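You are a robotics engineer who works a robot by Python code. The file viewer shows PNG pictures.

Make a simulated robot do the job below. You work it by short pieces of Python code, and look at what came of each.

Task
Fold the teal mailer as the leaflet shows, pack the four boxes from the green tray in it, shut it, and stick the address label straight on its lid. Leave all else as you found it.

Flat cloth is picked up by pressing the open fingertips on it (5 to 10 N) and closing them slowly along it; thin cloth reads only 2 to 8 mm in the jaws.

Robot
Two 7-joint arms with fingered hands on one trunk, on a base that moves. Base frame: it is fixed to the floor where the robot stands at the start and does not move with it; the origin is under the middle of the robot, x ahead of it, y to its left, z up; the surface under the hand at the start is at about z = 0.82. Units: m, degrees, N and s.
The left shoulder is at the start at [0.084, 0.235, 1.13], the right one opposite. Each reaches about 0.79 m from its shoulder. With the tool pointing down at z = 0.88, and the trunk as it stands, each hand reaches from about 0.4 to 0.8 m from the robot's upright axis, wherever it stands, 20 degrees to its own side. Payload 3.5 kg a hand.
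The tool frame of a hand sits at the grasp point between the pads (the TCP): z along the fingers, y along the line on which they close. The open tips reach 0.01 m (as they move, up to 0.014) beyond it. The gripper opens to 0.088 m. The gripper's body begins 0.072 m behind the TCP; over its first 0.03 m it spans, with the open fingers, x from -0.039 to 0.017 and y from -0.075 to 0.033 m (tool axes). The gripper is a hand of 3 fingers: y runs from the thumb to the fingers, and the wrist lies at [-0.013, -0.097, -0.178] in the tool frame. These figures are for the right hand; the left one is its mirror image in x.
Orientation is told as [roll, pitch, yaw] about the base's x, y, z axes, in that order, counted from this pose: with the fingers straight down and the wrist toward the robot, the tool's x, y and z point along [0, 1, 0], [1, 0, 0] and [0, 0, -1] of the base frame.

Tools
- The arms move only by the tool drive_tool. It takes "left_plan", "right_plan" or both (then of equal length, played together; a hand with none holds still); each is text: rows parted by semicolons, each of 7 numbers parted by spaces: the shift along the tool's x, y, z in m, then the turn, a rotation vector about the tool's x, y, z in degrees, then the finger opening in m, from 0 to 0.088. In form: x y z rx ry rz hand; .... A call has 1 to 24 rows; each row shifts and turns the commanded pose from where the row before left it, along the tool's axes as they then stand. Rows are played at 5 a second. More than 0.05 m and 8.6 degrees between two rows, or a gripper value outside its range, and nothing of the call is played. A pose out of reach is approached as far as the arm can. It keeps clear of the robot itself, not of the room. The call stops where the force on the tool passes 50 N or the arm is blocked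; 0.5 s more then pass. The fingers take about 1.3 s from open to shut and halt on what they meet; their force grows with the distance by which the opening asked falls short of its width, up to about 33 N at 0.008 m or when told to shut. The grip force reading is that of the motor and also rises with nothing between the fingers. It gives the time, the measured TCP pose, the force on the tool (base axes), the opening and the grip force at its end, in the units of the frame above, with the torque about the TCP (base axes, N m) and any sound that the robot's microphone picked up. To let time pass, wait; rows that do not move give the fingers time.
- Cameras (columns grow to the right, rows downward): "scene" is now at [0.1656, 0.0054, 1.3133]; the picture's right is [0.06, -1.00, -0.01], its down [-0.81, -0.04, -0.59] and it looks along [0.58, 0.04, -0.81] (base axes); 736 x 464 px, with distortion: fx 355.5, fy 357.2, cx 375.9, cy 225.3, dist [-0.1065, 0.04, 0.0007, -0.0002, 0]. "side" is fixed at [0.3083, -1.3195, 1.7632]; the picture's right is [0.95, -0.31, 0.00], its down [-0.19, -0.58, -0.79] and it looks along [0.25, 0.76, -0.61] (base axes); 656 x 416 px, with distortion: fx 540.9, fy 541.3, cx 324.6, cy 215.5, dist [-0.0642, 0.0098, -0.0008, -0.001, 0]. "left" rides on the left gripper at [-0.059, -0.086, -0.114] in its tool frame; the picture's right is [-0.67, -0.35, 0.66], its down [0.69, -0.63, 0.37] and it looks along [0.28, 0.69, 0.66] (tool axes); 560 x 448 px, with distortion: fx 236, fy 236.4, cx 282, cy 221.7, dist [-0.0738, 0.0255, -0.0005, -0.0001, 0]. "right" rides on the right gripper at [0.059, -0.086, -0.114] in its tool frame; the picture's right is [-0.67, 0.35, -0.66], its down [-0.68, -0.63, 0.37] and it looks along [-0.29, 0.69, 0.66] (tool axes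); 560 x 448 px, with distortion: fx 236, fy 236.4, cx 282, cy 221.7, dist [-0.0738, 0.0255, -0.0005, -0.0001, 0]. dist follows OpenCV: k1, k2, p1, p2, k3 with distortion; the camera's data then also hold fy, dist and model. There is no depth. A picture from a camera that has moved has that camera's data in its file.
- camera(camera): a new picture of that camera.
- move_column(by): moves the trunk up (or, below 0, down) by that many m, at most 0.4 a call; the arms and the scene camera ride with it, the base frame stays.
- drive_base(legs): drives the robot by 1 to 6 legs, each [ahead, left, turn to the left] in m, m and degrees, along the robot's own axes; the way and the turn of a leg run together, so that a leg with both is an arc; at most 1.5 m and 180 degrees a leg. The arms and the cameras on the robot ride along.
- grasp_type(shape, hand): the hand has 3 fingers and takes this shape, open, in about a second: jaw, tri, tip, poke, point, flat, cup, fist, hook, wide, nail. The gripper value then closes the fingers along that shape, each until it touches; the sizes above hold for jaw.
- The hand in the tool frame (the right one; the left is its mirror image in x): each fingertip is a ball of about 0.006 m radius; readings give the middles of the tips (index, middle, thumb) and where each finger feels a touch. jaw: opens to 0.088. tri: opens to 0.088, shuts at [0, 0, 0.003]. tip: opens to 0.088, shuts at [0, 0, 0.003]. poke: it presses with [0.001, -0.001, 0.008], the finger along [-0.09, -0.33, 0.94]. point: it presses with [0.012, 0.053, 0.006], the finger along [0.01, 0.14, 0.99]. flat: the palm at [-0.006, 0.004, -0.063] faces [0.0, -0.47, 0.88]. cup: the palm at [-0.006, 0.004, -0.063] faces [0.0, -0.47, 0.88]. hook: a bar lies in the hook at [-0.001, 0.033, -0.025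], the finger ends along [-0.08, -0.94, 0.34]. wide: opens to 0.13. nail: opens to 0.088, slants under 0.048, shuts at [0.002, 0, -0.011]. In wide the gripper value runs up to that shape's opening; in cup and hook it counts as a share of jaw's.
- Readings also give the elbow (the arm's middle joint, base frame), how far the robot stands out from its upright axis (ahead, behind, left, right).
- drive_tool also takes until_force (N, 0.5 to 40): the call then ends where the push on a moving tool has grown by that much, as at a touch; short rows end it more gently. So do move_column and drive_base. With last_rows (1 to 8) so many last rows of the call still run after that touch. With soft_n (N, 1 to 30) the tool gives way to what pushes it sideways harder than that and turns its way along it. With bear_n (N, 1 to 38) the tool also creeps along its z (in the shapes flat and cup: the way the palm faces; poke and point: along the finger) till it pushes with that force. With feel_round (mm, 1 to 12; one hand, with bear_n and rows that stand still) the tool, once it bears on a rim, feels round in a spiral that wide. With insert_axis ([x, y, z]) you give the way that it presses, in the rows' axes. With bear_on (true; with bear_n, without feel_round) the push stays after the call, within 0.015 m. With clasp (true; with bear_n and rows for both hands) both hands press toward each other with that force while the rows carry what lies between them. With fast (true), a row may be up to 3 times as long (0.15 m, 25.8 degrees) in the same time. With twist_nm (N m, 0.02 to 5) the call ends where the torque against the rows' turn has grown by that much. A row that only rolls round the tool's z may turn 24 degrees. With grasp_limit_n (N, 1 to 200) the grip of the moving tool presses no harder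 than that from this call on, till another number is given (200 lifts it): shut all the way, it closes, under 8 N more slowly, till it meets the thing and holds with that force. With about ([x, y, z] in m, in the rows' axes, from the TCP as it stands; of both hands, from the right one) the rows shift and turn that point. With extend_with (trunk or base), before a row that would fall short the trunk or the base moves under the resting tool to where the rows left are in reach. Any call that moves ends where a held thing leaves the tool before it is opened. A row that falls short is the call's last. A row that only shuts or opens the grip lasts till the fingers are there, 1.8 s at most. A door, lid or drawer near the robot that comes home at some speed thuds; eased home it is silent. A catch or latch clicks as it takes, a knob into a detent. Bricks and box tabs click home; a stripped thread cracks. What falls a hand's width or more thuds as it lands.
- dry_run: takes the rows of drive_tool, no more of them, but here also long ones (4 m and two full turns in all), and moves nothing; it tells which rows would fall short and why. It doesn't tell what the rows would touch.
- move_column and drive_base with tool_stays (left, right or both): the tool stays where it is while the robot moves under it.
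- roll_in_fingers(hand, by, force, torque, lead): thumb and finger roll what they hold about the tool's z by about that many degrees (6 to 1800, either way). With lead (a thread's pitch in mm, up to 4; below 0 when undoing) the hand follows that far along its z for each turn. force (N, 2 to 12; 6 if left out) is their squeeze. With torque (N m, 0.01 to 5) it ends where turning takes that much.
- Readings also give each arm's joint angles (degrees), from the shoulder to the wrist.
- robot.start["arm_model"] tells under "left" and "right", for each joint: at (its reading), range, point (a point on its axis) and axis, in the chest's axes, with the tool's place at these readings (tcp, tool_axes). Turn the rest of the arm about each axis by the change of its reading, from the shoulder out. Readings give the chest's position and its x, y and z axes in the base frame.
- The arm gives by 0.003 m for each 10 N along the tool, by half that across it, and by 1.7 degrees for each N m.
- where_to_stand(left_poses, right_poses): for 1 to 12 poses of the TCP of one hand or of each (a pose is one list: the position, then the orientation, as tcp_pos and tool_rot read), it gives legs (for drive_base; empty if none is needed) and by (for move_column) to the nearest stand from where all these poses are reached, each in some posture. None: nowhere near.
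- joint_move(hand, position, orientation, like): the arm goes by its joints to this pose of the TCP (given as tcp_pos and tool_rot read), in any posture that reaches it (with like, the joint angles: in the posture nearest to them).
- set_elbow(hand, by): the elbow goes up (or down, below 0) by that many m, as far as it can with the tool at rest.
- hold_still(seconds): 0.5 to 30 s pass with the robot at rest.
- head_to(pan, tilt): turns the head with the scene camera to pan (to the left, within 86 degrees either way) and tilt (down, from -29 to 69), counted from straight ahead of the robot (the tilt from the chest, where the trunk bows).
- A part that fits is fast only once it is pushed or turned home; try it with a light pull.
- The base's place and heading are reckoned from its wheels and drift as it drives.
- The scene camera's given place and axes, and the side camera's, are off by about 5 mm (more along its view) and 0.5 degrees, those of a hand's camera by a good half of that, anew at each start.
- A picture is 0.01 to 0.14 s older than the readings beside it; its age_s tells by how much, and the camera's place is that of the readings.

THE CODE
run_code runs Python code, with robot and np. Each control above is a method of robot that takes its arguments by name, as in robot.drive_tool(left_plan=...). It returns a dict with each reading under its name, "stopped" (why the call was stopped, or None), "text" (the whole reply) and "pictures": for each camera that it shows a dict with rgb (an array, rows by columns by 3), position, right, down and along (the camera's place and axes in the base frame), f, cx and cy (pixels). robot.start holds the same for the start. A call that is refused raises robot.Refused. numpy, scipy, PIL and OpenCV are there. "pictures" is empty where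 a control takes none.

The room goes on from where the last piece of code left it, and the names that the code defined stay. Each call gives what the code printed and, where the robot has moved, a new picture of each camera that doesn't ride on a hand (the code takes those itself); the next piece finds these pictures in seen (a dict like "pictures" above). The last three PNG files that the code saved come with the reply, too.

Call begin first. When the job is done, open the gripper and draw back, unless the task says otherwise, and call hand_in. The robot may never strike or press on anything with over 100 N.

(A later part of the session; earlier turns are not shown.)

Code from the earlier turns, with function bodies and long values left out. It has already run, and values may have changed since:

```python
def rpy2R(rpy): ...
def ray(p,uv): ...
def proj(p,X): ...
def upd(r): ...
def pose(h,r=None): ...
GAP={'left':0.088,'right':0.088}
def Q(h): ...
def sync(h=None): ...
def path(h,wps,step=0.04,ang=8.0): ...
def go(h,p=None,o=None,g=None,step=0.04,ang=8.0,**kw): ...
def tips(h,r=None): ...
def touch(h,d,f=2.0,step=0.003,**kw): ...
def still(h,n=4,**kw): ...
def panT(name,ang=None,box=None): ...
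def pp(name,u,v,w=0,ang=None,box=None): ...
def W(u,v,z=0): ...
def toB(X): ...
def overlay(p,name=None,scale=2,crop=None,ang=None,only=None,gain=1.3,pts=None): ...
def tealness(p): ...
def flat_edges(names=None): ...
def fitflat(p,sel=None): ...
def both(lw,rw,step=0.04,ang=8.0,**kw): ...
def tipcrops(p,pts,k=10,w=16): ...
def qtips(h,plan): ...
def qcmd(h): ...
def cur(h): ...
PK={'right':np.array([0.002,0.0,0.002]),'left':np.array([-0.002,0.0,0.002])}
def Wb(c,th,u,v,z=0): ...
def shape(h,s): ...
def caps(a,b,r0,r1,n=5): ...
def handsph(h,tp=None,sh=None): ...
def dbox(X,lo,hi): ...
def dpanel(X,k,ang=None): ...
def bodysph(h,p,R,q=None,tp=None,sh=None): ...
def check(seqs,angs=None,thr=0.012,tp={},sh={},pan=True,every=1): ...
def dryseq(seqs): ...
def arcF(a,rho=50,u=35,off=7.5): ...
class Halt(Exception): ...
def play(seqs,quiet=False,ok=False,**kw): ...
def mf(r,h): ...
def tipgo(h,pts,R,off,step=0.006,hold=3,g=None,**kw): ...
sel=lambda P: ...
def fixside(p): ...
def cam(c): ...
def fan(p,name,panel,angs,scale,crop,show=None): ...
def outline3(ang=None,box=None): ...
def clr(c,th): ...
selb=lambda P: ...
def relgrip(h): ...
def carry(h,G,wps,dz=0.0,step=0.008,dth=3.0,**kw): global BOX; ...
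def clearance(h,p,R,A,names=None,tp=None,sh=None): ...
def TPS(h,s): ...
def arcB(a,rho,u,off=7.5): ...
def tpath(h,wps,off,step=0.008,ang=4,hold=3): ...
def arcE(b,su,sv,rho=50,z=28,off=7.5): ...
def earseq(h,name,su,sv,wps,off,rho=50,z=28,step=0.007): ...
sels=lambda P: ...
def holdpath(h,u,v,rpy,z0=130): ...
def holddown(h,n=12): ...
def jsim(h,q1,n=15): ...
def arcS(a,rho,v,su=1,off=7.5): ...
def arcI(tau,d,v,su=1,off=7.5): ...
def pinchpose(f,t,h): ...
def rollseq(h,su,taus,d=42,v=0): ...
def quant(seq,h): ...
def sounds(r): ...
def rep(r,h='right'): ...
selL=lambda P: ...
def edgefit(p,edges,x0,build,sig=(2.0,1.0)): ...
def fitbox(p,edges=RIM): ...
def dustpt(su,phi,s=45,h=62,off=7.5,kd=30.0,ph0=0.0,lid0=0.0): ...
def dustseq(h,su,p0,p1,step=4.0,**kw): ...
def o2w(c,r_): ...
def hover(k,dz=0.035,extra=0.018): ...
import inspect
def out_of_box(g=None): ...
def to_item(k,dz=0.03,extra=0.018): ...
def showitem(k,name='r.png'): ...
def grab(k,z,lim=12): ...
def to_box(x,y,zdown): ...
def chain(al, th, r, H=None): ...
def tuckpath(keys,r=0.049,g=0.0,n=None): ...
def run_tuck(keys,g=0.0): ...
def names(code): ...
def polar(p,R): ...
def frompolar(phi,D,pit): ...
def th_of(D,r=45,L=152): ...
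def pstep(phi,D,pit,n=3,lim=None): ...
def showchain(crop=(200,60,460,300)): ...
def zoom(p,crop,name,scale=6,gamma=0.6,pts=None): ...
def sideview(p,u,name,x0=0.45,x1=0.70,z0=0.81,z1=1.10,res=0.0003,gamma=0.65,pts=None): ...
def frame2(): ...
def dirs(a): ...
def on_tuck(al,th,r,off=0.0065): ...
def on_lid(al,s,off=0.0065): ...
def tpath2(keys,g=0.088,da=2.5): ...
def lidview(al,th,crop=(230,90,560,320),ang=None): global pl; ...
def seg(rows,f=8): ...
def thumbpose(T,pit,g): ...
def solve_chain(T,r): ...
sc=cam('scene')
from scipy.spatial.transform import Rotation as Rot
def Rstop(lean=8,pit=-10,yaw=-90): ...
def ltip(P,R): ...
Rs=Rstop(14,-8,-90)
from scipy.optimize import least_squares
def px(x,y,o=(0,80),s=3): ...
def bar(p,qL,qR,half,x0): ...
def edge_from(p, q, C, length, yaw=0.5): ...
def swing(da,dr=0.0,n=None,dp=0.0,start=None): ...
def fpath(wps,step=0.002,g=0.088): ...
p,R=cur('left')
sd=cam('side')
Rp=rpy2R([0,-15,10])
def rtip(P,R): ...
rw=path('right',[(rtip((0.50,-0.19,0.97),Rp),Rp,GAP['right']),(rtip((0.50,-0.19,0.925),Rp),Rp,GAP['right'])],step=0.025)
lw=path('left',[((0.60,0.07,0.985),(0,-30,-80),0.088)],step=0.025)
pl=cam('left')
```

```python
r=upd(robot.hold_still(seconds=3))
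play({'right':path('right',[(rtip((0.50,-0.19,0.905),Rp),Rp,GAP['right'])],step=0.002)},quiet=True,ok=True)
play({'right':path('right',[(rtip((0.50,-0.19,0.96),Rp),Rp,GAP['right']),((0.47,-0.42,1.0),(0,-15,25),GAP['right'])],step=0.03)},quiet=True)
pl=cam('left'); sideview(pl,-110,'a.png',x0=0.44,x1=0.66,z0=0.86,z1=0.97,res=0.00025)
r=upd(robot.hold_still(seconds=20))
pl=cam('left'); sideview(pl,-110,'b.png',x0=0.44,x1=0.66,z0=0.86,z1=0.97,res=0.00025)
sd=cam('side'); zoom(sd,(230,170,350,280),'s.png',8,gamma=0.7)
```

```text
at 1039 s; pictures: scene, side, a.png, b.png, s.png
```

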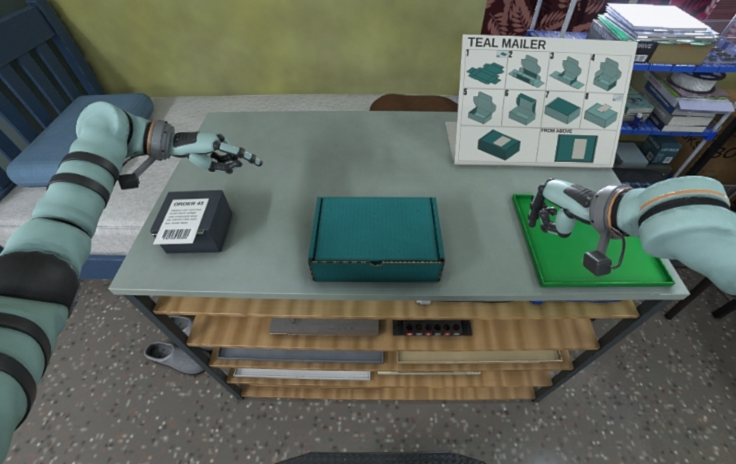

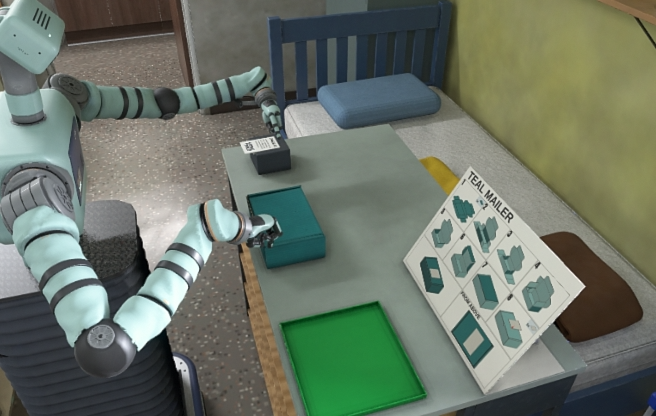

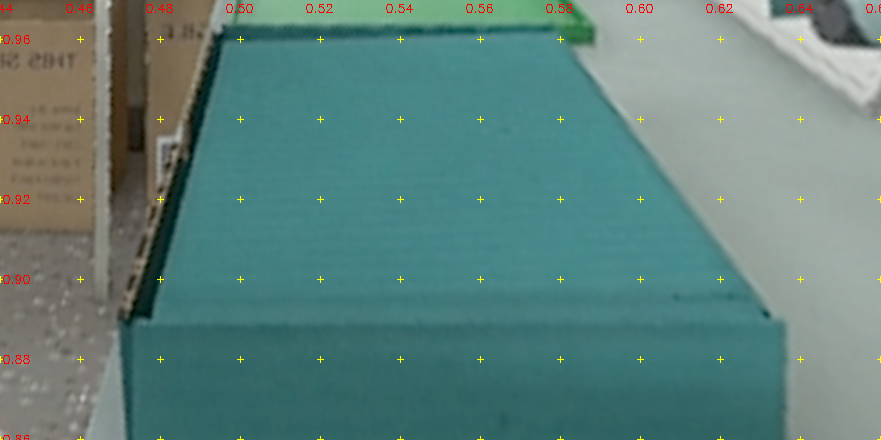

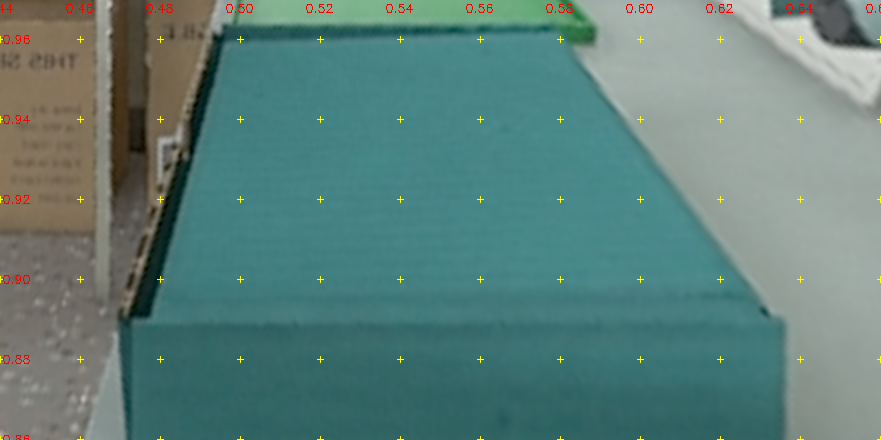

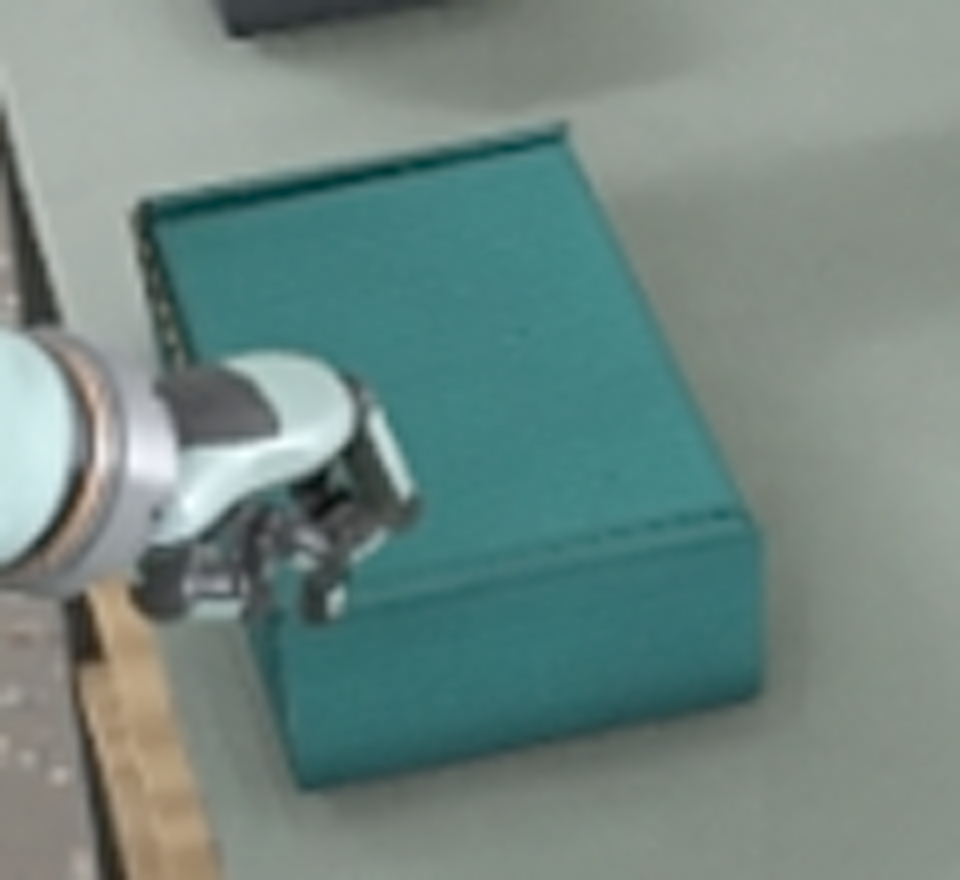

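```python
play({'left':path('left',[((0.60,0.07,1.02),(0,-20,-80),0.088)])},quiet=True)
r=upd(robot.drive_base(legs=[[0,0.125,0]])); sync()
r=upd(robot.head_to(pan=10,tilt=46))
print(pose('left')[0],pose('right')[0])
lw=path('left',[((0.62,0.26,0.97),(0,-15,-85),0.088)]); dryseq({'left':lw}); play({'left':lw})
LV=[]
pl=cam('left'); LV.append(pl); zoom(pl,(0,0,560,448),'l.png',2,gamma=0.8)
sc=cam('scene'); zoom(sc,(200,130,520,330),'s.png',4,gamma=0.8)
```

```text
[0.5976 0.196  1.0194] [ 0.4695 -0.2959  0.9983]
left hand would fall short: row 3 (row 3: the arm is stretched; short by 0.027 m and 2.0 degrees; the last pose is in reach with the trunk moved by -0.05 m; with extend_with the robot looks for a place from which the rows are in reach)
t=1043.5 stopped=None
 L p=[0.612, 0.2371, 0.9869] rot=[0.1, -16.8, -83.3] F=[0.7, -0.7, 0.4] T=[-0.01, -0.04, 0.0] gap=0.0000 gf=0.1
  >> left hand out of reach, approached as far as the arm can: row 3 (row 3: the arm is stretched; short by 0.028 m and 2.0 degrees)
  >> left joints allow a turn about the tool's z of: [0.0, 0.0]
Traceback (most recent call last):
  File "code157", line 5, in <module>
    lw=path('left',[((0.62,0.26,0.97),(0,-15,-85),0.088)]); dryseq({'left':lw}); play({'left':lw})
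                                                                                 ~~~~^^^^^^^^^^^^^
  File "code34", line 6, in play
    if 'short' in r['text'] and not ok: raise Halt('fell short')
                                        ^^^^^^^^^^^^^^^^^^^^^^^^
Halt: fell short
at 1044 s; pictures: scene, side
```

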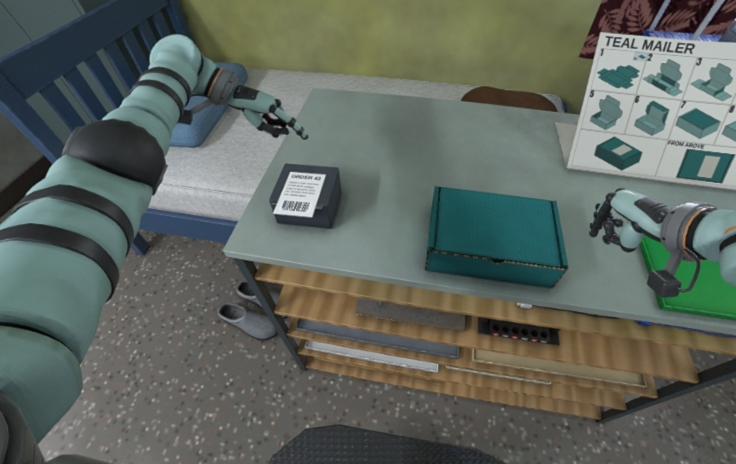

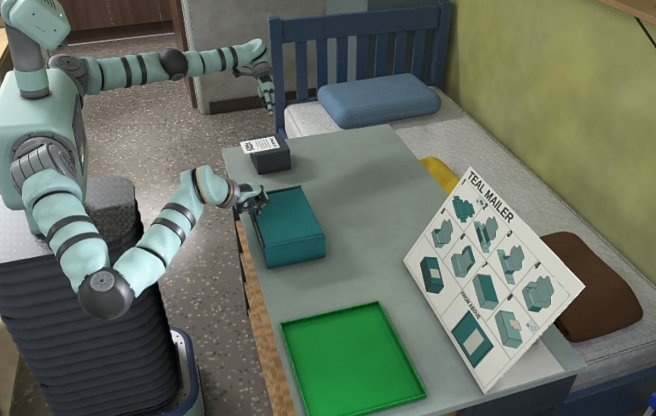

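```python
import io, contextlib
def reach(seqs):
    out=''
    n=len(list(seqs.values())[0])
    s={h:(v if n<=24 else [v[int(round(i))] for i in np.linspace(0,n-1,24)]) for h,v in seqs.items()}
    b=io.StringIO()
    with contextlib.redirect_stdout(b): dryseq(s)
    return 'every row is in reach' in b.getvalue(), b.getvalue()
def sp(seqs,**kw):
    ok,t=reach(seqs)
    if not ok: raise Halt('not played: '+t)
    return play(seqs,**kw)
sync()
LV=[]
pl=cam('left'); LV.append(pl); zoom(pl,(0,0,560,448),'l.png',2,gamma=0.8); print(pl['position'])
sp({'left':path('left',[((0.53,0.26,0.96),(0,-25,-75),0.088)])})
pl=cam('left'); LV.append(pl); zoom(pl,(0,0,560,448),'l2.png',2,gamma=0.8); print(pl['position'])
sc=cam('scene'); zoom(sc,(250,140,370,250),'s.png',8,gamma=0.8)
```

```text
[0.5403 0.3439 1.0705]
t=1045.3 stopped=None
 L p=[0.5308, 0.2597, 0.9598] rot=[-0.1, -24.9, -74.9] F=[-0.1, -0.5, 0.7] T=[-0.02, -0.01, 0.0] gap=0.0000 gf=0.0
  >> left joints allow a turn about the tool's z of: [50.0, -160.0]
[0.4395 0.3651 1.029 ]
at 1045 s; pictures: scene, side, l.png, l2.png, s.png
```

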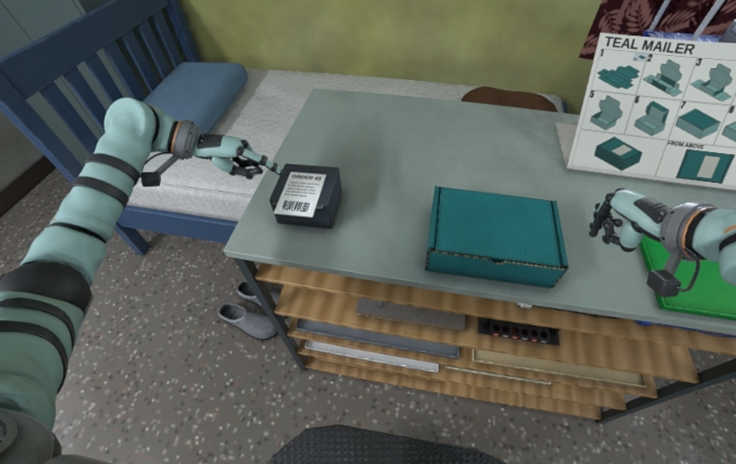

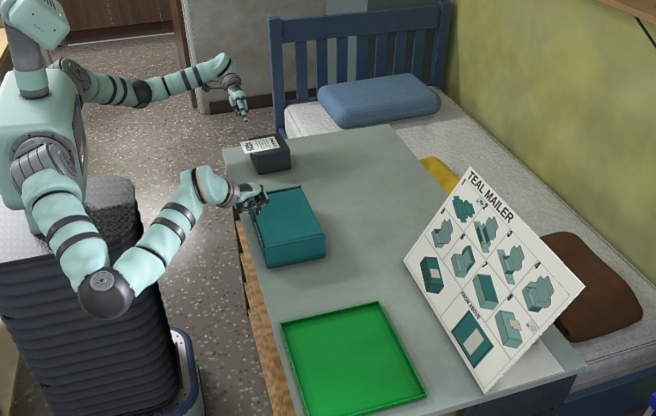

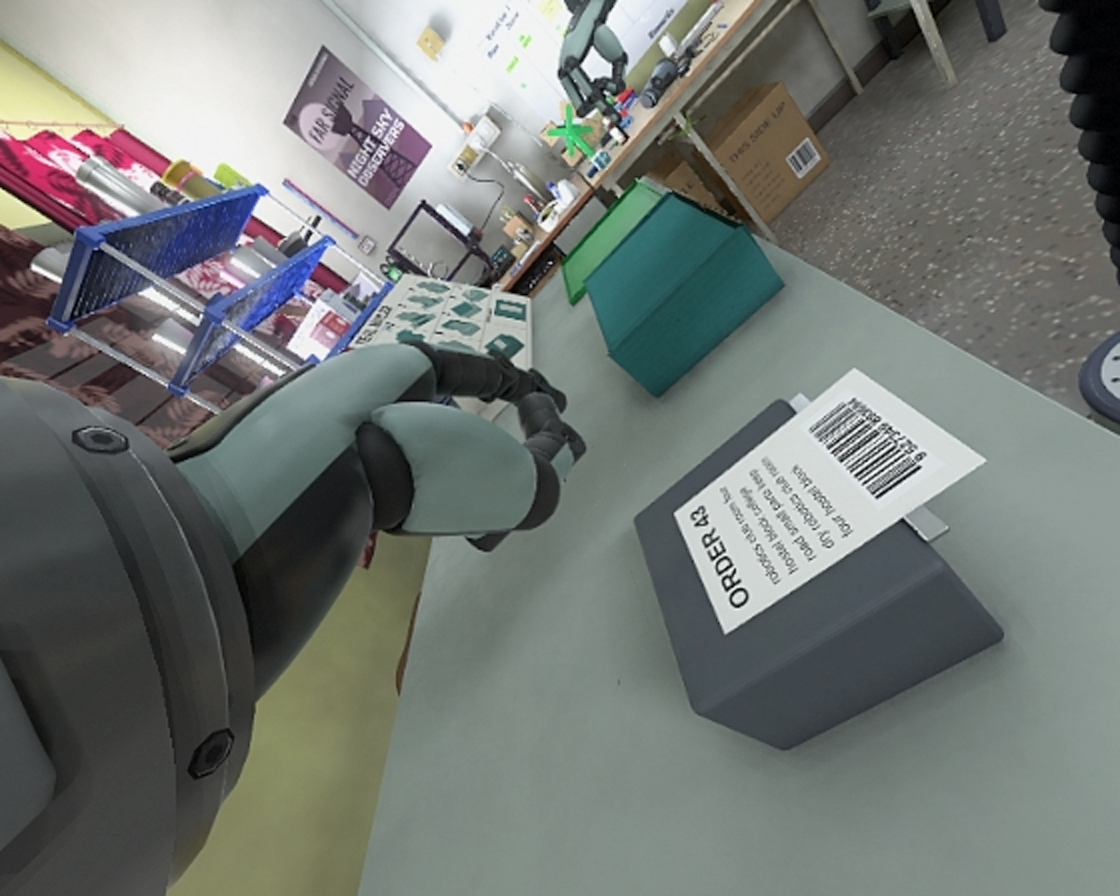

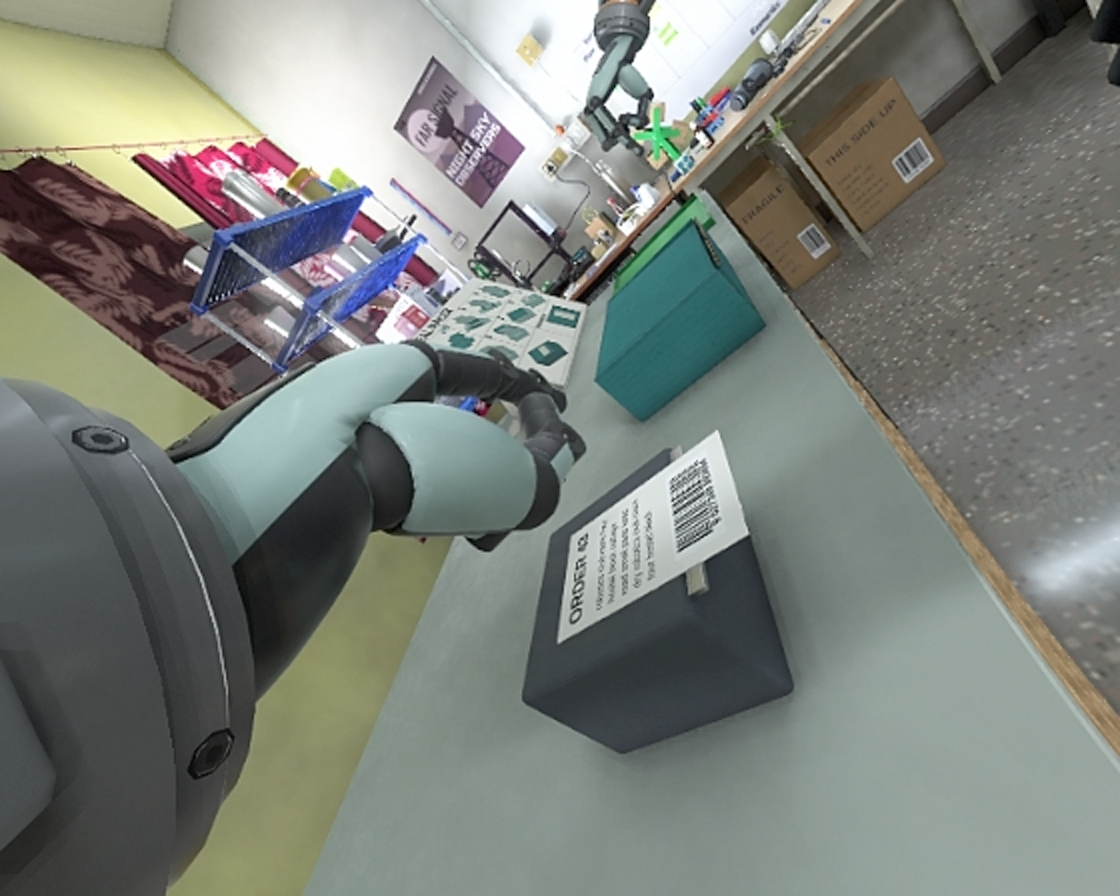

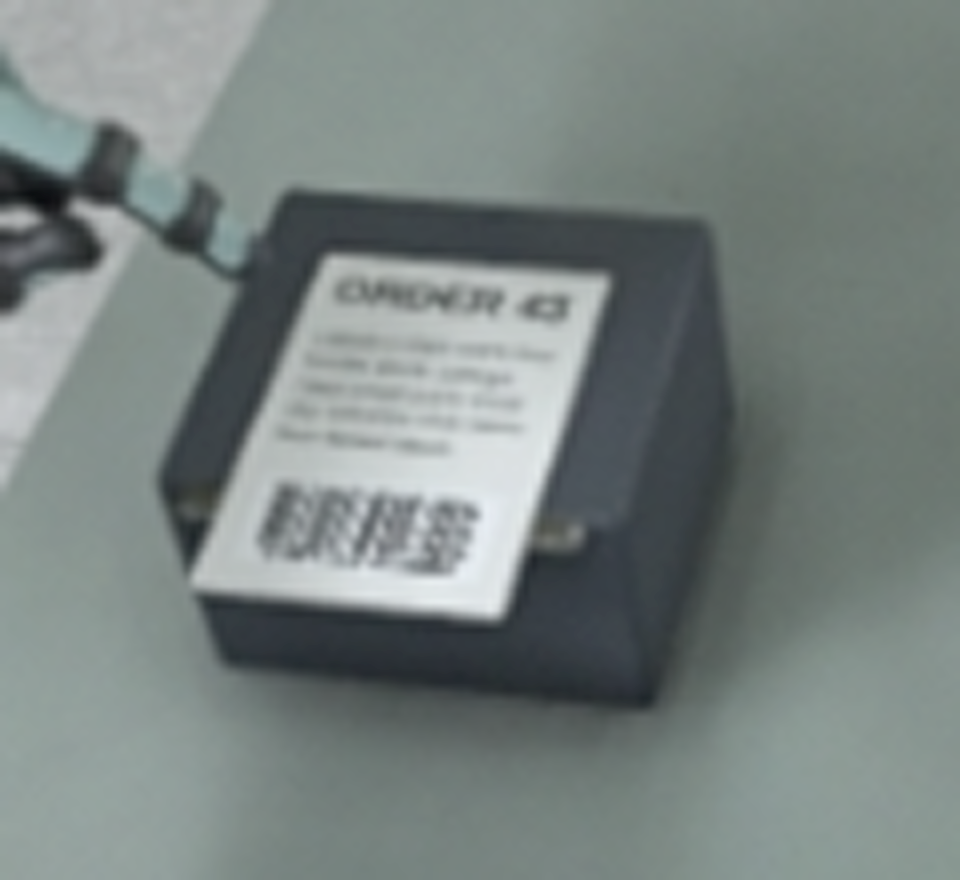

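```python
def tri2(obs):
    A=np.zeros((3,3)); b=np.zeros(3)
    def f(X): return np.concatenate([np.ravel(proj(p,X))-q for p,q in obs])
    s=least_squares(f,[0.57,0.18,0.9],x_scale=0.01); return s.x,np.round(s.fun,1)
def q2(x,y): return px(x,y,(0,0),2)
def q8(x,y): return px(x,y,(250,140),8)
LC={}
for n,a,b,c in [('FL',(727,633),(559,642),(323,256)),('FR',(675,513),(570,537),(610,272)),('NR',(855,368),(717,431),(503,620)),('NL',(986,461),(748,533),(190,588))]:
    X,e=tri2([(LV[0],q2(*a)),(LV[1],q2(*b))]); X3,e3=tri2([(LV[0],q2(*a)),(LV[1],q2(*b)),(sc,q8(*c))])
    LC[n]=X3; print(n,X,e,X3,e3)
for n,a,b in [('topFL',(692,710),(523,700)),('botFL',(786,749),(623,752)),('botNL',(1003,637),(792,690)),('barL_near',(948,527),(708,586)),('barL_far',(927,538),(690,595)),('barR',(800,394),(679,448))]:
    print(n,*tri2([(LV[0],q2(*a)),(LV[1],q2(*b))]))
print(np.linalg.norm(LC['FL']-LC['FR']),np.linalg.norm(LC['NL']-LC['NR']),np.linalg.norm(LC['FL']-LC['NL']),np.linalg.norm(LC['FR']-LC['NR']))
```

```text
FL [0.6156 0.2371 0.8999] [-0.2 -1.3 -0.1  1.6] [0.6166 0.2361 0.8987] [-0.7 -1.3  0.3  1.5 -0.7  0.5]
FR [0.6185 0.165  0.902 ] [-0.2 -0.9  0.1  1. ] [0.6213 0.1609 0.899 ] [-1.4 -0.8  0.8  0.9 -0.9  0.9]
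NR [0.5082 0.1572 0.8997] [-0.3 -1.2  0.2  1.3] [0.5085 0.1546 0.8978] [-1.3 -1.   0.8  1.1 -1.   0.5]
NL [0.505  0.2312 0.899 ] [-0.4 -1.9  0.2  2.2] [0.5051 0.2305 0.8982] [-1.  -1.8  0.6  2.1 -1.3  0.4]
topFL [0.6433 0.2568 0.896 ] [-0.1 -0.7 -0.1  0.9]
botFL [0.6398 0.2583 0.8277] [-0.1 -1.  -0.2  1.2]
botNL [0.5373 0.2532 0.8269] [-0.1 -1.3 -0.1  1.4]
barL_near [0.5279 0.243  0.8963] [-0.3 -1.4  0.   1.7]
barL_far [0.5354 0.2442 0.8982] [-0.1 -0.8  0.   0.9]
barR [0.5335 0.1473 0.8989] [-0.2 -0.9  0.2  1. ]
0.07539112901051091 0.07599079826556969 0.11164381206388789 0.1129953192897541
at 1045 s; pictures: none, as the robot has not moved
```

```python
Rq=rpy2R([0,-10,-30])
w=path('left',[(ltip((0.60,0.20,0.97),Rq),Rq,0.088),(ltip((0.632,0.20,0.925),Rq),Rq,0.088)],step=0.03)
ok,t=reach({'left':w+[(ltip((0.632,0.20,0.90),Rq),Rq,0.088)]}); print(t)
if ok:
    play({'left':w},quiet=True)
    pl=cam('left'); LV.append(pl); zoom(pl,(0,0,560,448),'l.png',2,gamma=0.8,pts=list(LC.values())+[tips('left')[0]]); print(pl['position'])
```

```text
every row is in reach

[0.475  0.2338 1.0157]
at 1047 s; pictures: scene, side, l.png
```

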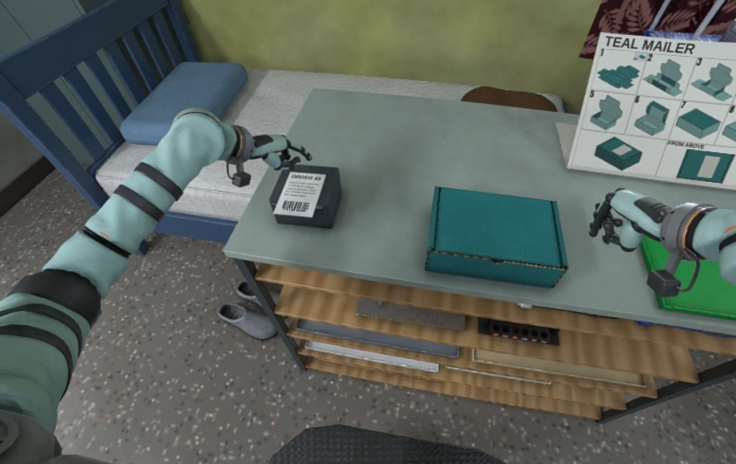

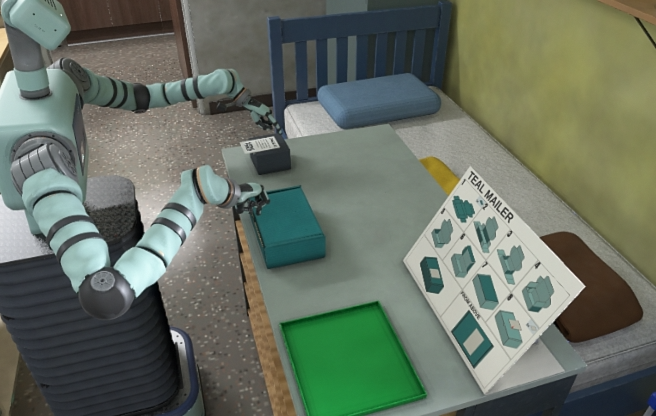

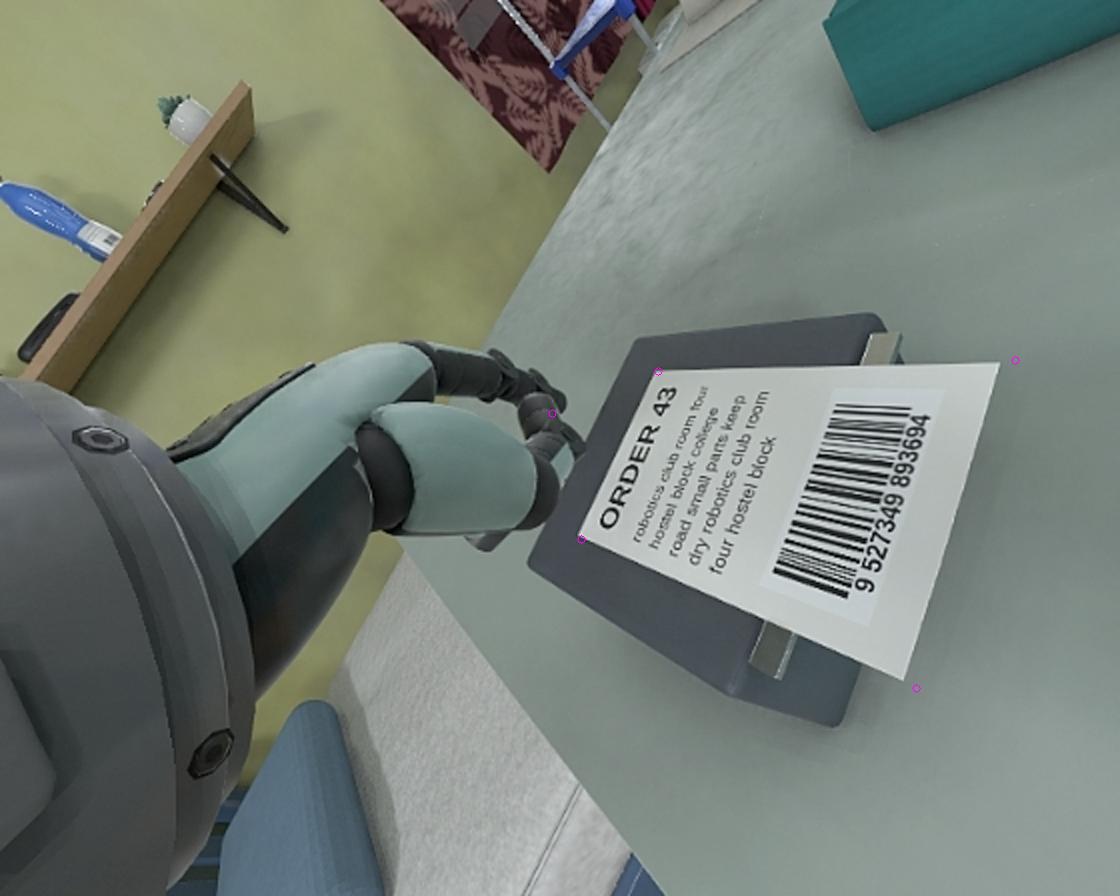

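```python
LP=[]  # hand poses belonging to LV are recovered from the nominal mount
r=touch('left',[0,0,-0.03],f=1.5,step=0.002)
p,R=pose('left'); tc=r.get('left_touch'); print(tc, tips('left')[0])
if tc and tc[0]: print('contact',p+R@np.array(tc[0]))
r=still('left',4); p,R=pose('left'); tc=r.get('left_touch'); print(mf(r,'left'),tc and tc[0] and p+R@np.array(tc[0]), tips('left')[0])
go('left',p=cur('left')[0]+[-0.02,0,0.04],quiet=True)
```

```text
t=1050.9 stopped=stopped in row 15 (left hand): the force on the tool changed by as much as was asked; the commanded pose now lies on the row's line, as far along as the tool got
 L p=[0.5957, 0.2335, 0.8901] rot=[0.1, -10.2, -29.9] F=[-1.0, 0.9, 1.1] T=[-0.02, -0.03, 0.01] gap=0.0000 gf=0.0
  >> left_touch: [[-0.0113, 0.0522, 0.004], -, -]
  >> left joints allow a turn about the tool's z of: [70.0, -160.0]
  >> stopped in row 15 (left hand): the force on the tool changed by as much as was asked; the commanded pose now lies on the row's line, as far along as the tool got
[[-0.0113, 0.0522, 0.004], None, None] [0.6344 0.1968 0.8993]
contact [0.6352 0.1977 0.8954]
[ 0.28 -0.26  0.82] [0.6347 0.198  0.8952] [0.6356 0.1984 0.8987]
at 1053 s; pictures: scene, side
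```

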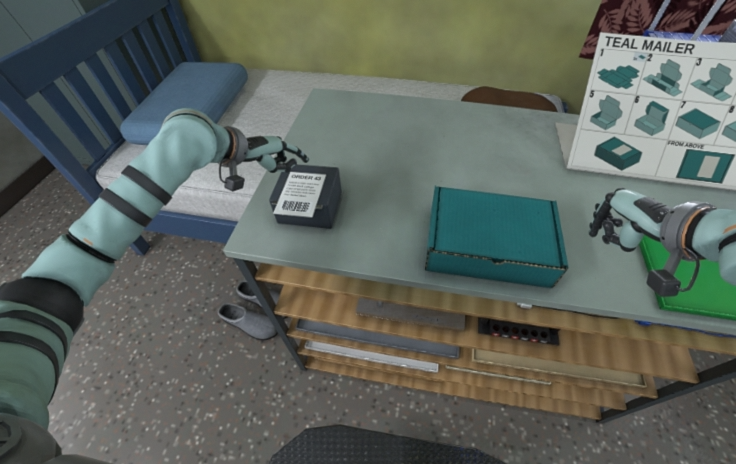

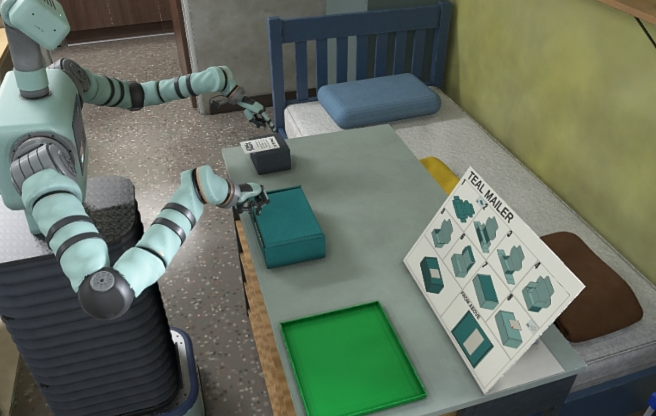

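```python
from scipy.ndimage import map_coordinates
def edgepts(p,a,b,n=25,half=3.0,lo=0.1,hi=0.9,sign=1,chan=None):
    # subpixel edge points between pixel a and b; sign=+1: bright on the left-normal side
    im=p['rgb'].astype(float); g=im.mean(2) if chan is None else chan(im)
    # follow the true (distorted) line by interpolating rays
    ra,rb=np.ravel(ray(p,a))[-3:],np.ravel(ray(p,b))[-3:]
    out=[]
    for s in np.linspace(lo,hi,n):
        q=np.ravel(proj(p,np.array(p['position'])+ra*(1-s)+rb*s)); q1=np.ravel(proj(p,np.array(p['position'])+ra*(1-s-.01)+rb*(s+.01)))
        t=(q1-q)/np.linalg.norm(q1-q); nn=np.array([t[1],-t[0]])
        ds=np.arange(-half,half+.01,0.25)
        v=np.mean([map_coordinates(g,[q[1]+ds*nn[1]+k*t[1],q[0]+ds*nn[0]+k*t[0]],order=1,mode='nearest') for k in(-1,0,1)],0)
        d=np.gradient(v)*sign if sign else np.abs(np.gradient(v)); i=np.argmax(d)
        if 2<=i<len(ds)-2 and d[i]>1.0:
            w=np.clip(d[max(i-4,0):i+5]-0.4*d[i],0,None); out.append(q+nn*(w@ds[max(i-4,0):i+5])/w.sum())
    return np.array(out)
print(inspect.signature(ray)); print(ray(LV[0],np.array([300.,200.])), list(LV[0].keys()))
```

```text
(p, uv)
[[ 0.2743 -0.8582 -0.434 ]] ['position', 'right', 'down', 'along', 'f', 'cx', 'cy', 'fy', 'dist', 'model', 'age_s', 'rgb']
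at 1053 s; pictures: none, as the robot has not moved
```

```python
def corr(p,e):
    # e: 3 shifts (m) and 3 turns (rad) in the camera's own axes
    M=np.stack([p['right'],p['down'],p['along']],1).astype(float); M2=M@Rot.from_rotvec(e[3:]).as_matrix()
    q=dict(p); q['position']=np.array(p['position'])+M@e[:3]; q['right'],q['down'],q['along']=M2.T; return q
def rect(c,yaw,Lx,Wy,pitch=0,roll=0):
    M=Rot.from_euler('ZYX',[yaw,pitch,roll],degrees=True).as_matrix()
    return {k:np.array(c)+M@np.array([sx*Lx/2,sy*Wy/2,0]) for k,(sx,sy) in dict(FL=(1,1),FR=(1,-1),NR=(-1,-1),NL=(-1,1)).items()}
def line_res(p,pts,A,B):
    o=np.array(p['position']); n=np.cross(A-o,B-o); n/=np.linalg.norm(n); d=np.array(ray(p,pts)).reshape(-1,3); d/=np.linalg.norm(d,axis=1)[:,None]
    return d@n*p['f']
EDG=[('FL','FR'),('FR','NR'),('NR','NL'),('NL','FL')]
C0=[dict(FL=(727,633),FR=(675,513),NR=(855,368),NL=(986,461)),dict(FL=(559,642),FR=(570,537),NR=(717,431),NL=(748,533)),dict(FL=(581,538),FR=(657,369),NR=(1000,363),NL=(905,680))]
OB=[]
for p_,c_ in zip(LV,C0):
    OB.append([edgepts(p_,q2(*c_[a]),q2(*c_[b]),half=2.5,sign=0) for a,b in EDG]); print([len(x) for x in OB[-1]])
def f(x):
    e=x[:6]; Q_=rect(x[6:9],x[9],x[10],x[11],x[12],x[13]); res=[]
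    for p_,ob in zip(LV,OB):
        pc=corr(p_,e)
        for (a,b),pts in zip(EDG,ob): res.append(line_res(pc,pts,Q_[a],Q_[b])/0.3*np.sqrt(3/len(pts)))
    res+= [e[:3]/0.002,e[3:]/np.radians(0.3),[(x[8]-0.896)/0.001,x[12]/0.7,x[13]/0.3]]
    return np.concatenate(res)
s=least_squares(f,np.r_[np.zeros(6),0.563,0.196,0.897,3,0.113,0.076,0,0],x_scale=np.r_[[.001]*3,[.005]*3,[.001]*3,1,.001,.001,1,1],loss='soft_l1')
EL=s.x[:6]; print(np.round(EL[:3]*1000,1),np.round(np.degrees(EL[3:]),2),s.x[6:],s.cost)
LQ=rect(s.x[6:9],*s.x[9:]); print(LQ); LAB=s.x[6:].copy()
for k in LQ: print(k,np.ravel(proj(sc,LQ[k]))-q8(*dict(FL=(323,256),FR=(610,272),NR=(503,620),NL=(190,588))[k]))
for n,a,b,c in [('barL_near',(948,527),(708,586),(779,676)),('barL_far',(927,538),(690,595),(750,662))]:
    print(n,*tri2([(corr(LV[0],EL),q2(*a)),(corr(LV[1],EL),q2(*b)),(corr(LV[2],EL),q2(*c))]))
```

```text
[25, 25, 25, 25]
[25, 25, 25, 25]
[23, 25, 25, 25]
[-0.8  0.7  0.6] [-1.48 -0.15 -0.99] [0.5665 0.1985 0.8963 4.2839 0.1132 0.0757 0.2505 0.0305] 12.126921780682249
{'FL': array([0.6201, 0.2405, 0.8961]), 'FR': array([0.6257, 0.165 , 0.896 ]), 'NR': array([0.5128, 0.1566, 0.8965]), 'NL': array([0.5072, 0.232 , 0.8966])}
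FL [-1.8807  0.0807]
FR [-2.0638  0.2681]
NR [-1.276  -1.0106]
NL [-1.4337 -0.0206]
barL_near [0.5304 0.2447 0.8942] [ 0.2  0.2 -0.5  0.   0.2 -0.1]
barL_far [0.5378 0.2455 0.8953] [ 0.3  0.7  0.1 -0.9 -0.1 -0.1]
at 1053 s; pictures: none, as the robot has not moved
```

```python
sp({'left':path('left',[((0.50,0.20,1.02),(0,-25,-10),0.088)])},quiet=True)
shape('left','jaw'); sync('left')
Rg=rpy2R([0,-87,4]); exl=np.array([np.cos(np.radians(4)),np.sin(np.radians(4)),0])
NC=np.array([0.5088,0.1937,0.8963]); PG=NC+0.011*exl-Rg@np.array([0,0,0.002])
PRE=PG-0.04*exl
w=path('left',[((0.47,0.195,0.96),(0,-60,4),0.03),(PRE+[0,0,0.02],Rg,0.03),(PRE,Rg,0.03)],step=0.03,ang=7)
rest=[(PG,Rg,0.03),(PG+[-0.03,0,0.06],Rg,0.0),(np.array([0.50,0.0,0.97]),rpy2R([0,-80,0]),0.0),(np.array([0.508,-0.205,0.96]),rpy2R([0,-76,0]),0.0),(np.array([0.508,-0.205,0.915]),rpy2R([0,-76,0]),0.0)]
print(len(w)); print(reach({'left':w+rest})[1]); print(Q('left'))
```

```text
11
every row is in reach

[ 20.1  49.9  -6.8 128.7  53.  -78.7  54. ]
at 1055 s; pictures: scene, side
```

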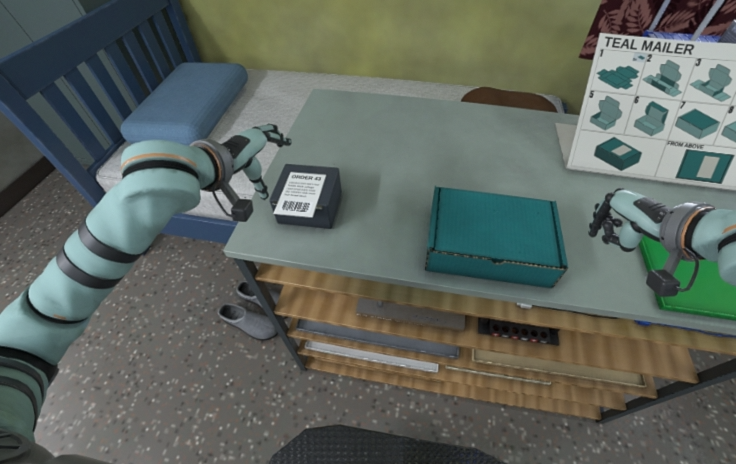

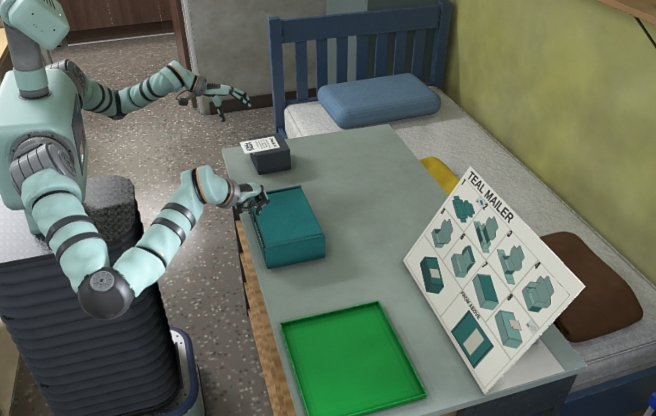

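```python
g=GAP['right']
w2=path('right',[((0.55,-0.45,1.0),(0,-25,0),g),((0.655,-0.60,0.945),(0,-30,-2),g)],step=0.035)
ok,t=reach({'right':w2}); print(t)
if ok:
    play({'right':w2})
    pr=cam('right'); zoom(pr,(0,0,560,448),'r.png',2,gamma=1.0); print(pr['position'])
```

```text
every row is in reach

t=1058.8 stopped=None
 R p=[0.6536, -0.6019, 0.9444] rot=[0.2, -29.9, -2.0] F=[-0.2, 0.4, -0.4] T=[0.0, 0.02, -0.03] gap=0.0001 gf=0.0
  >> right joints allow a turn about the tool's z of: [0.0, 0.0]
[ 0.5259 -0.539   1.0012]
at 1059 s; pictures: scene, side, r.png
```

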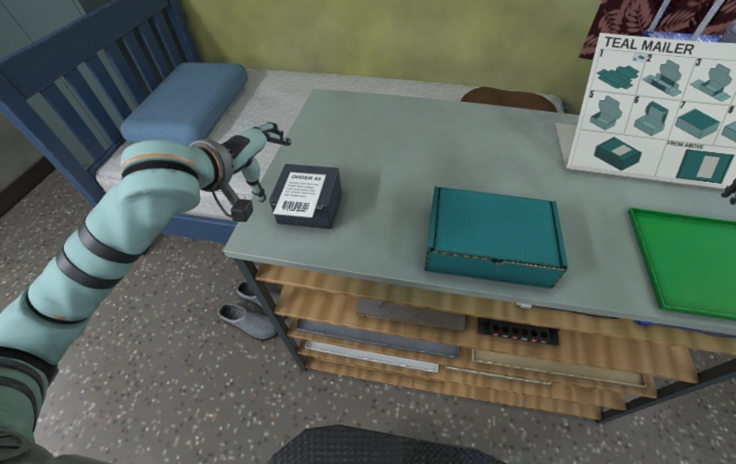

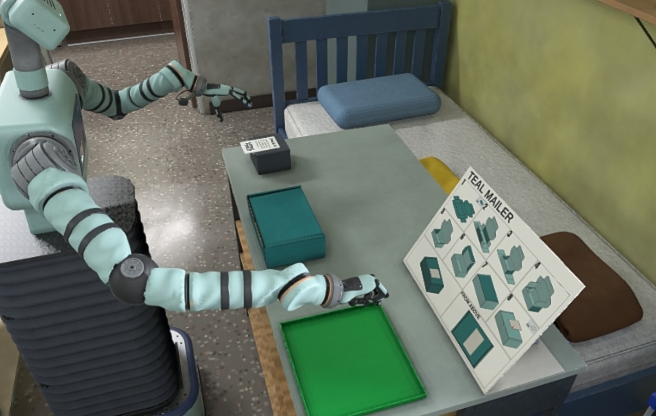

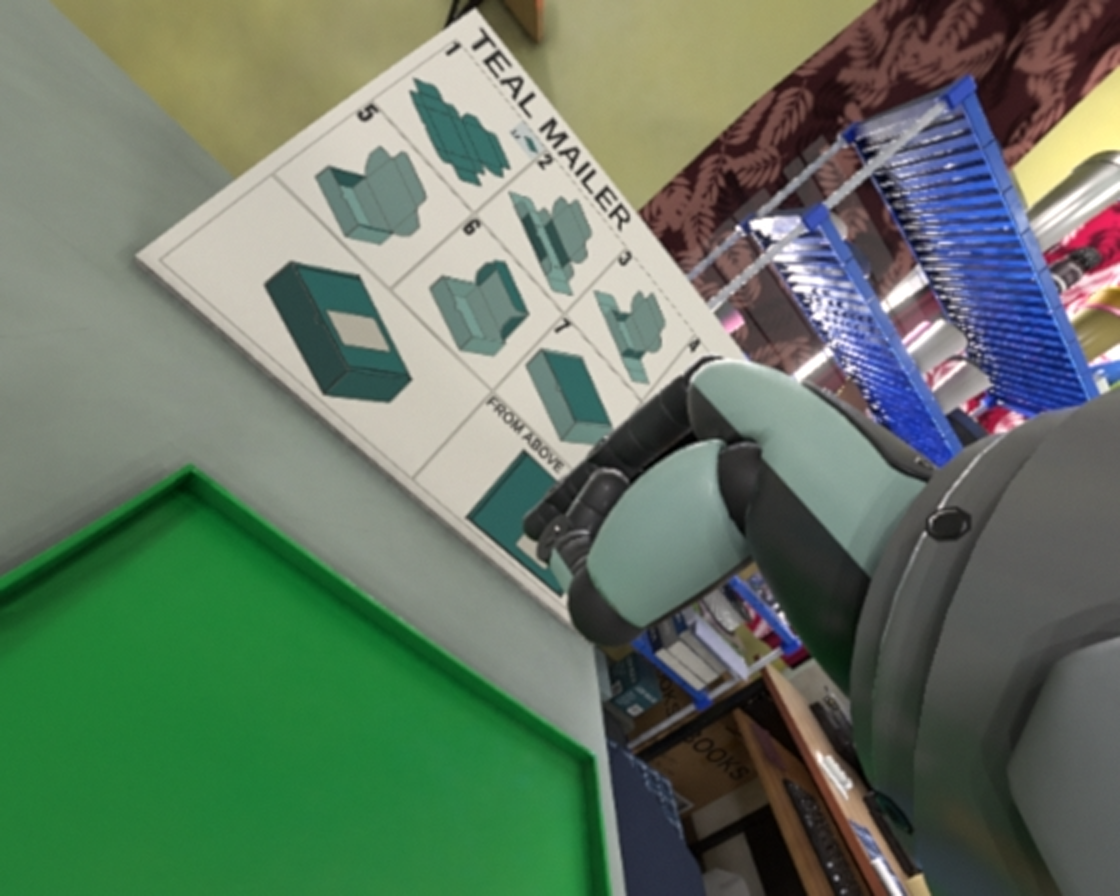

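```python
w2=path('right',[((0.64,-0.66,0.945),(0,-28,-35),g)],step=0.035)
ok,t=reach({'right':w2}); print(t)
if ok:
    play({'right':w2})
    pr=cam('right'); zoom(pr,(0,0,360,300),'r.png',4,gamma=1.0); print(pr['position'])
```

```text
every row is in reach

t=1060.4 stopped=None
 R p=[0.6402, -0.6607, 0.9451] rot=[0.2, -28.1, -35.0] F=[0.9, -0.2, -0.1] T=[0.0, 0.01, 0.01] gap=0.0001 gf=0.1
  >> right joints allow a turn about the tool's z of: [70.0, -30.0]
[ 0.5674 -0.5396  1.0052]
at 1060 s; pictures: scene, side, r.png
```

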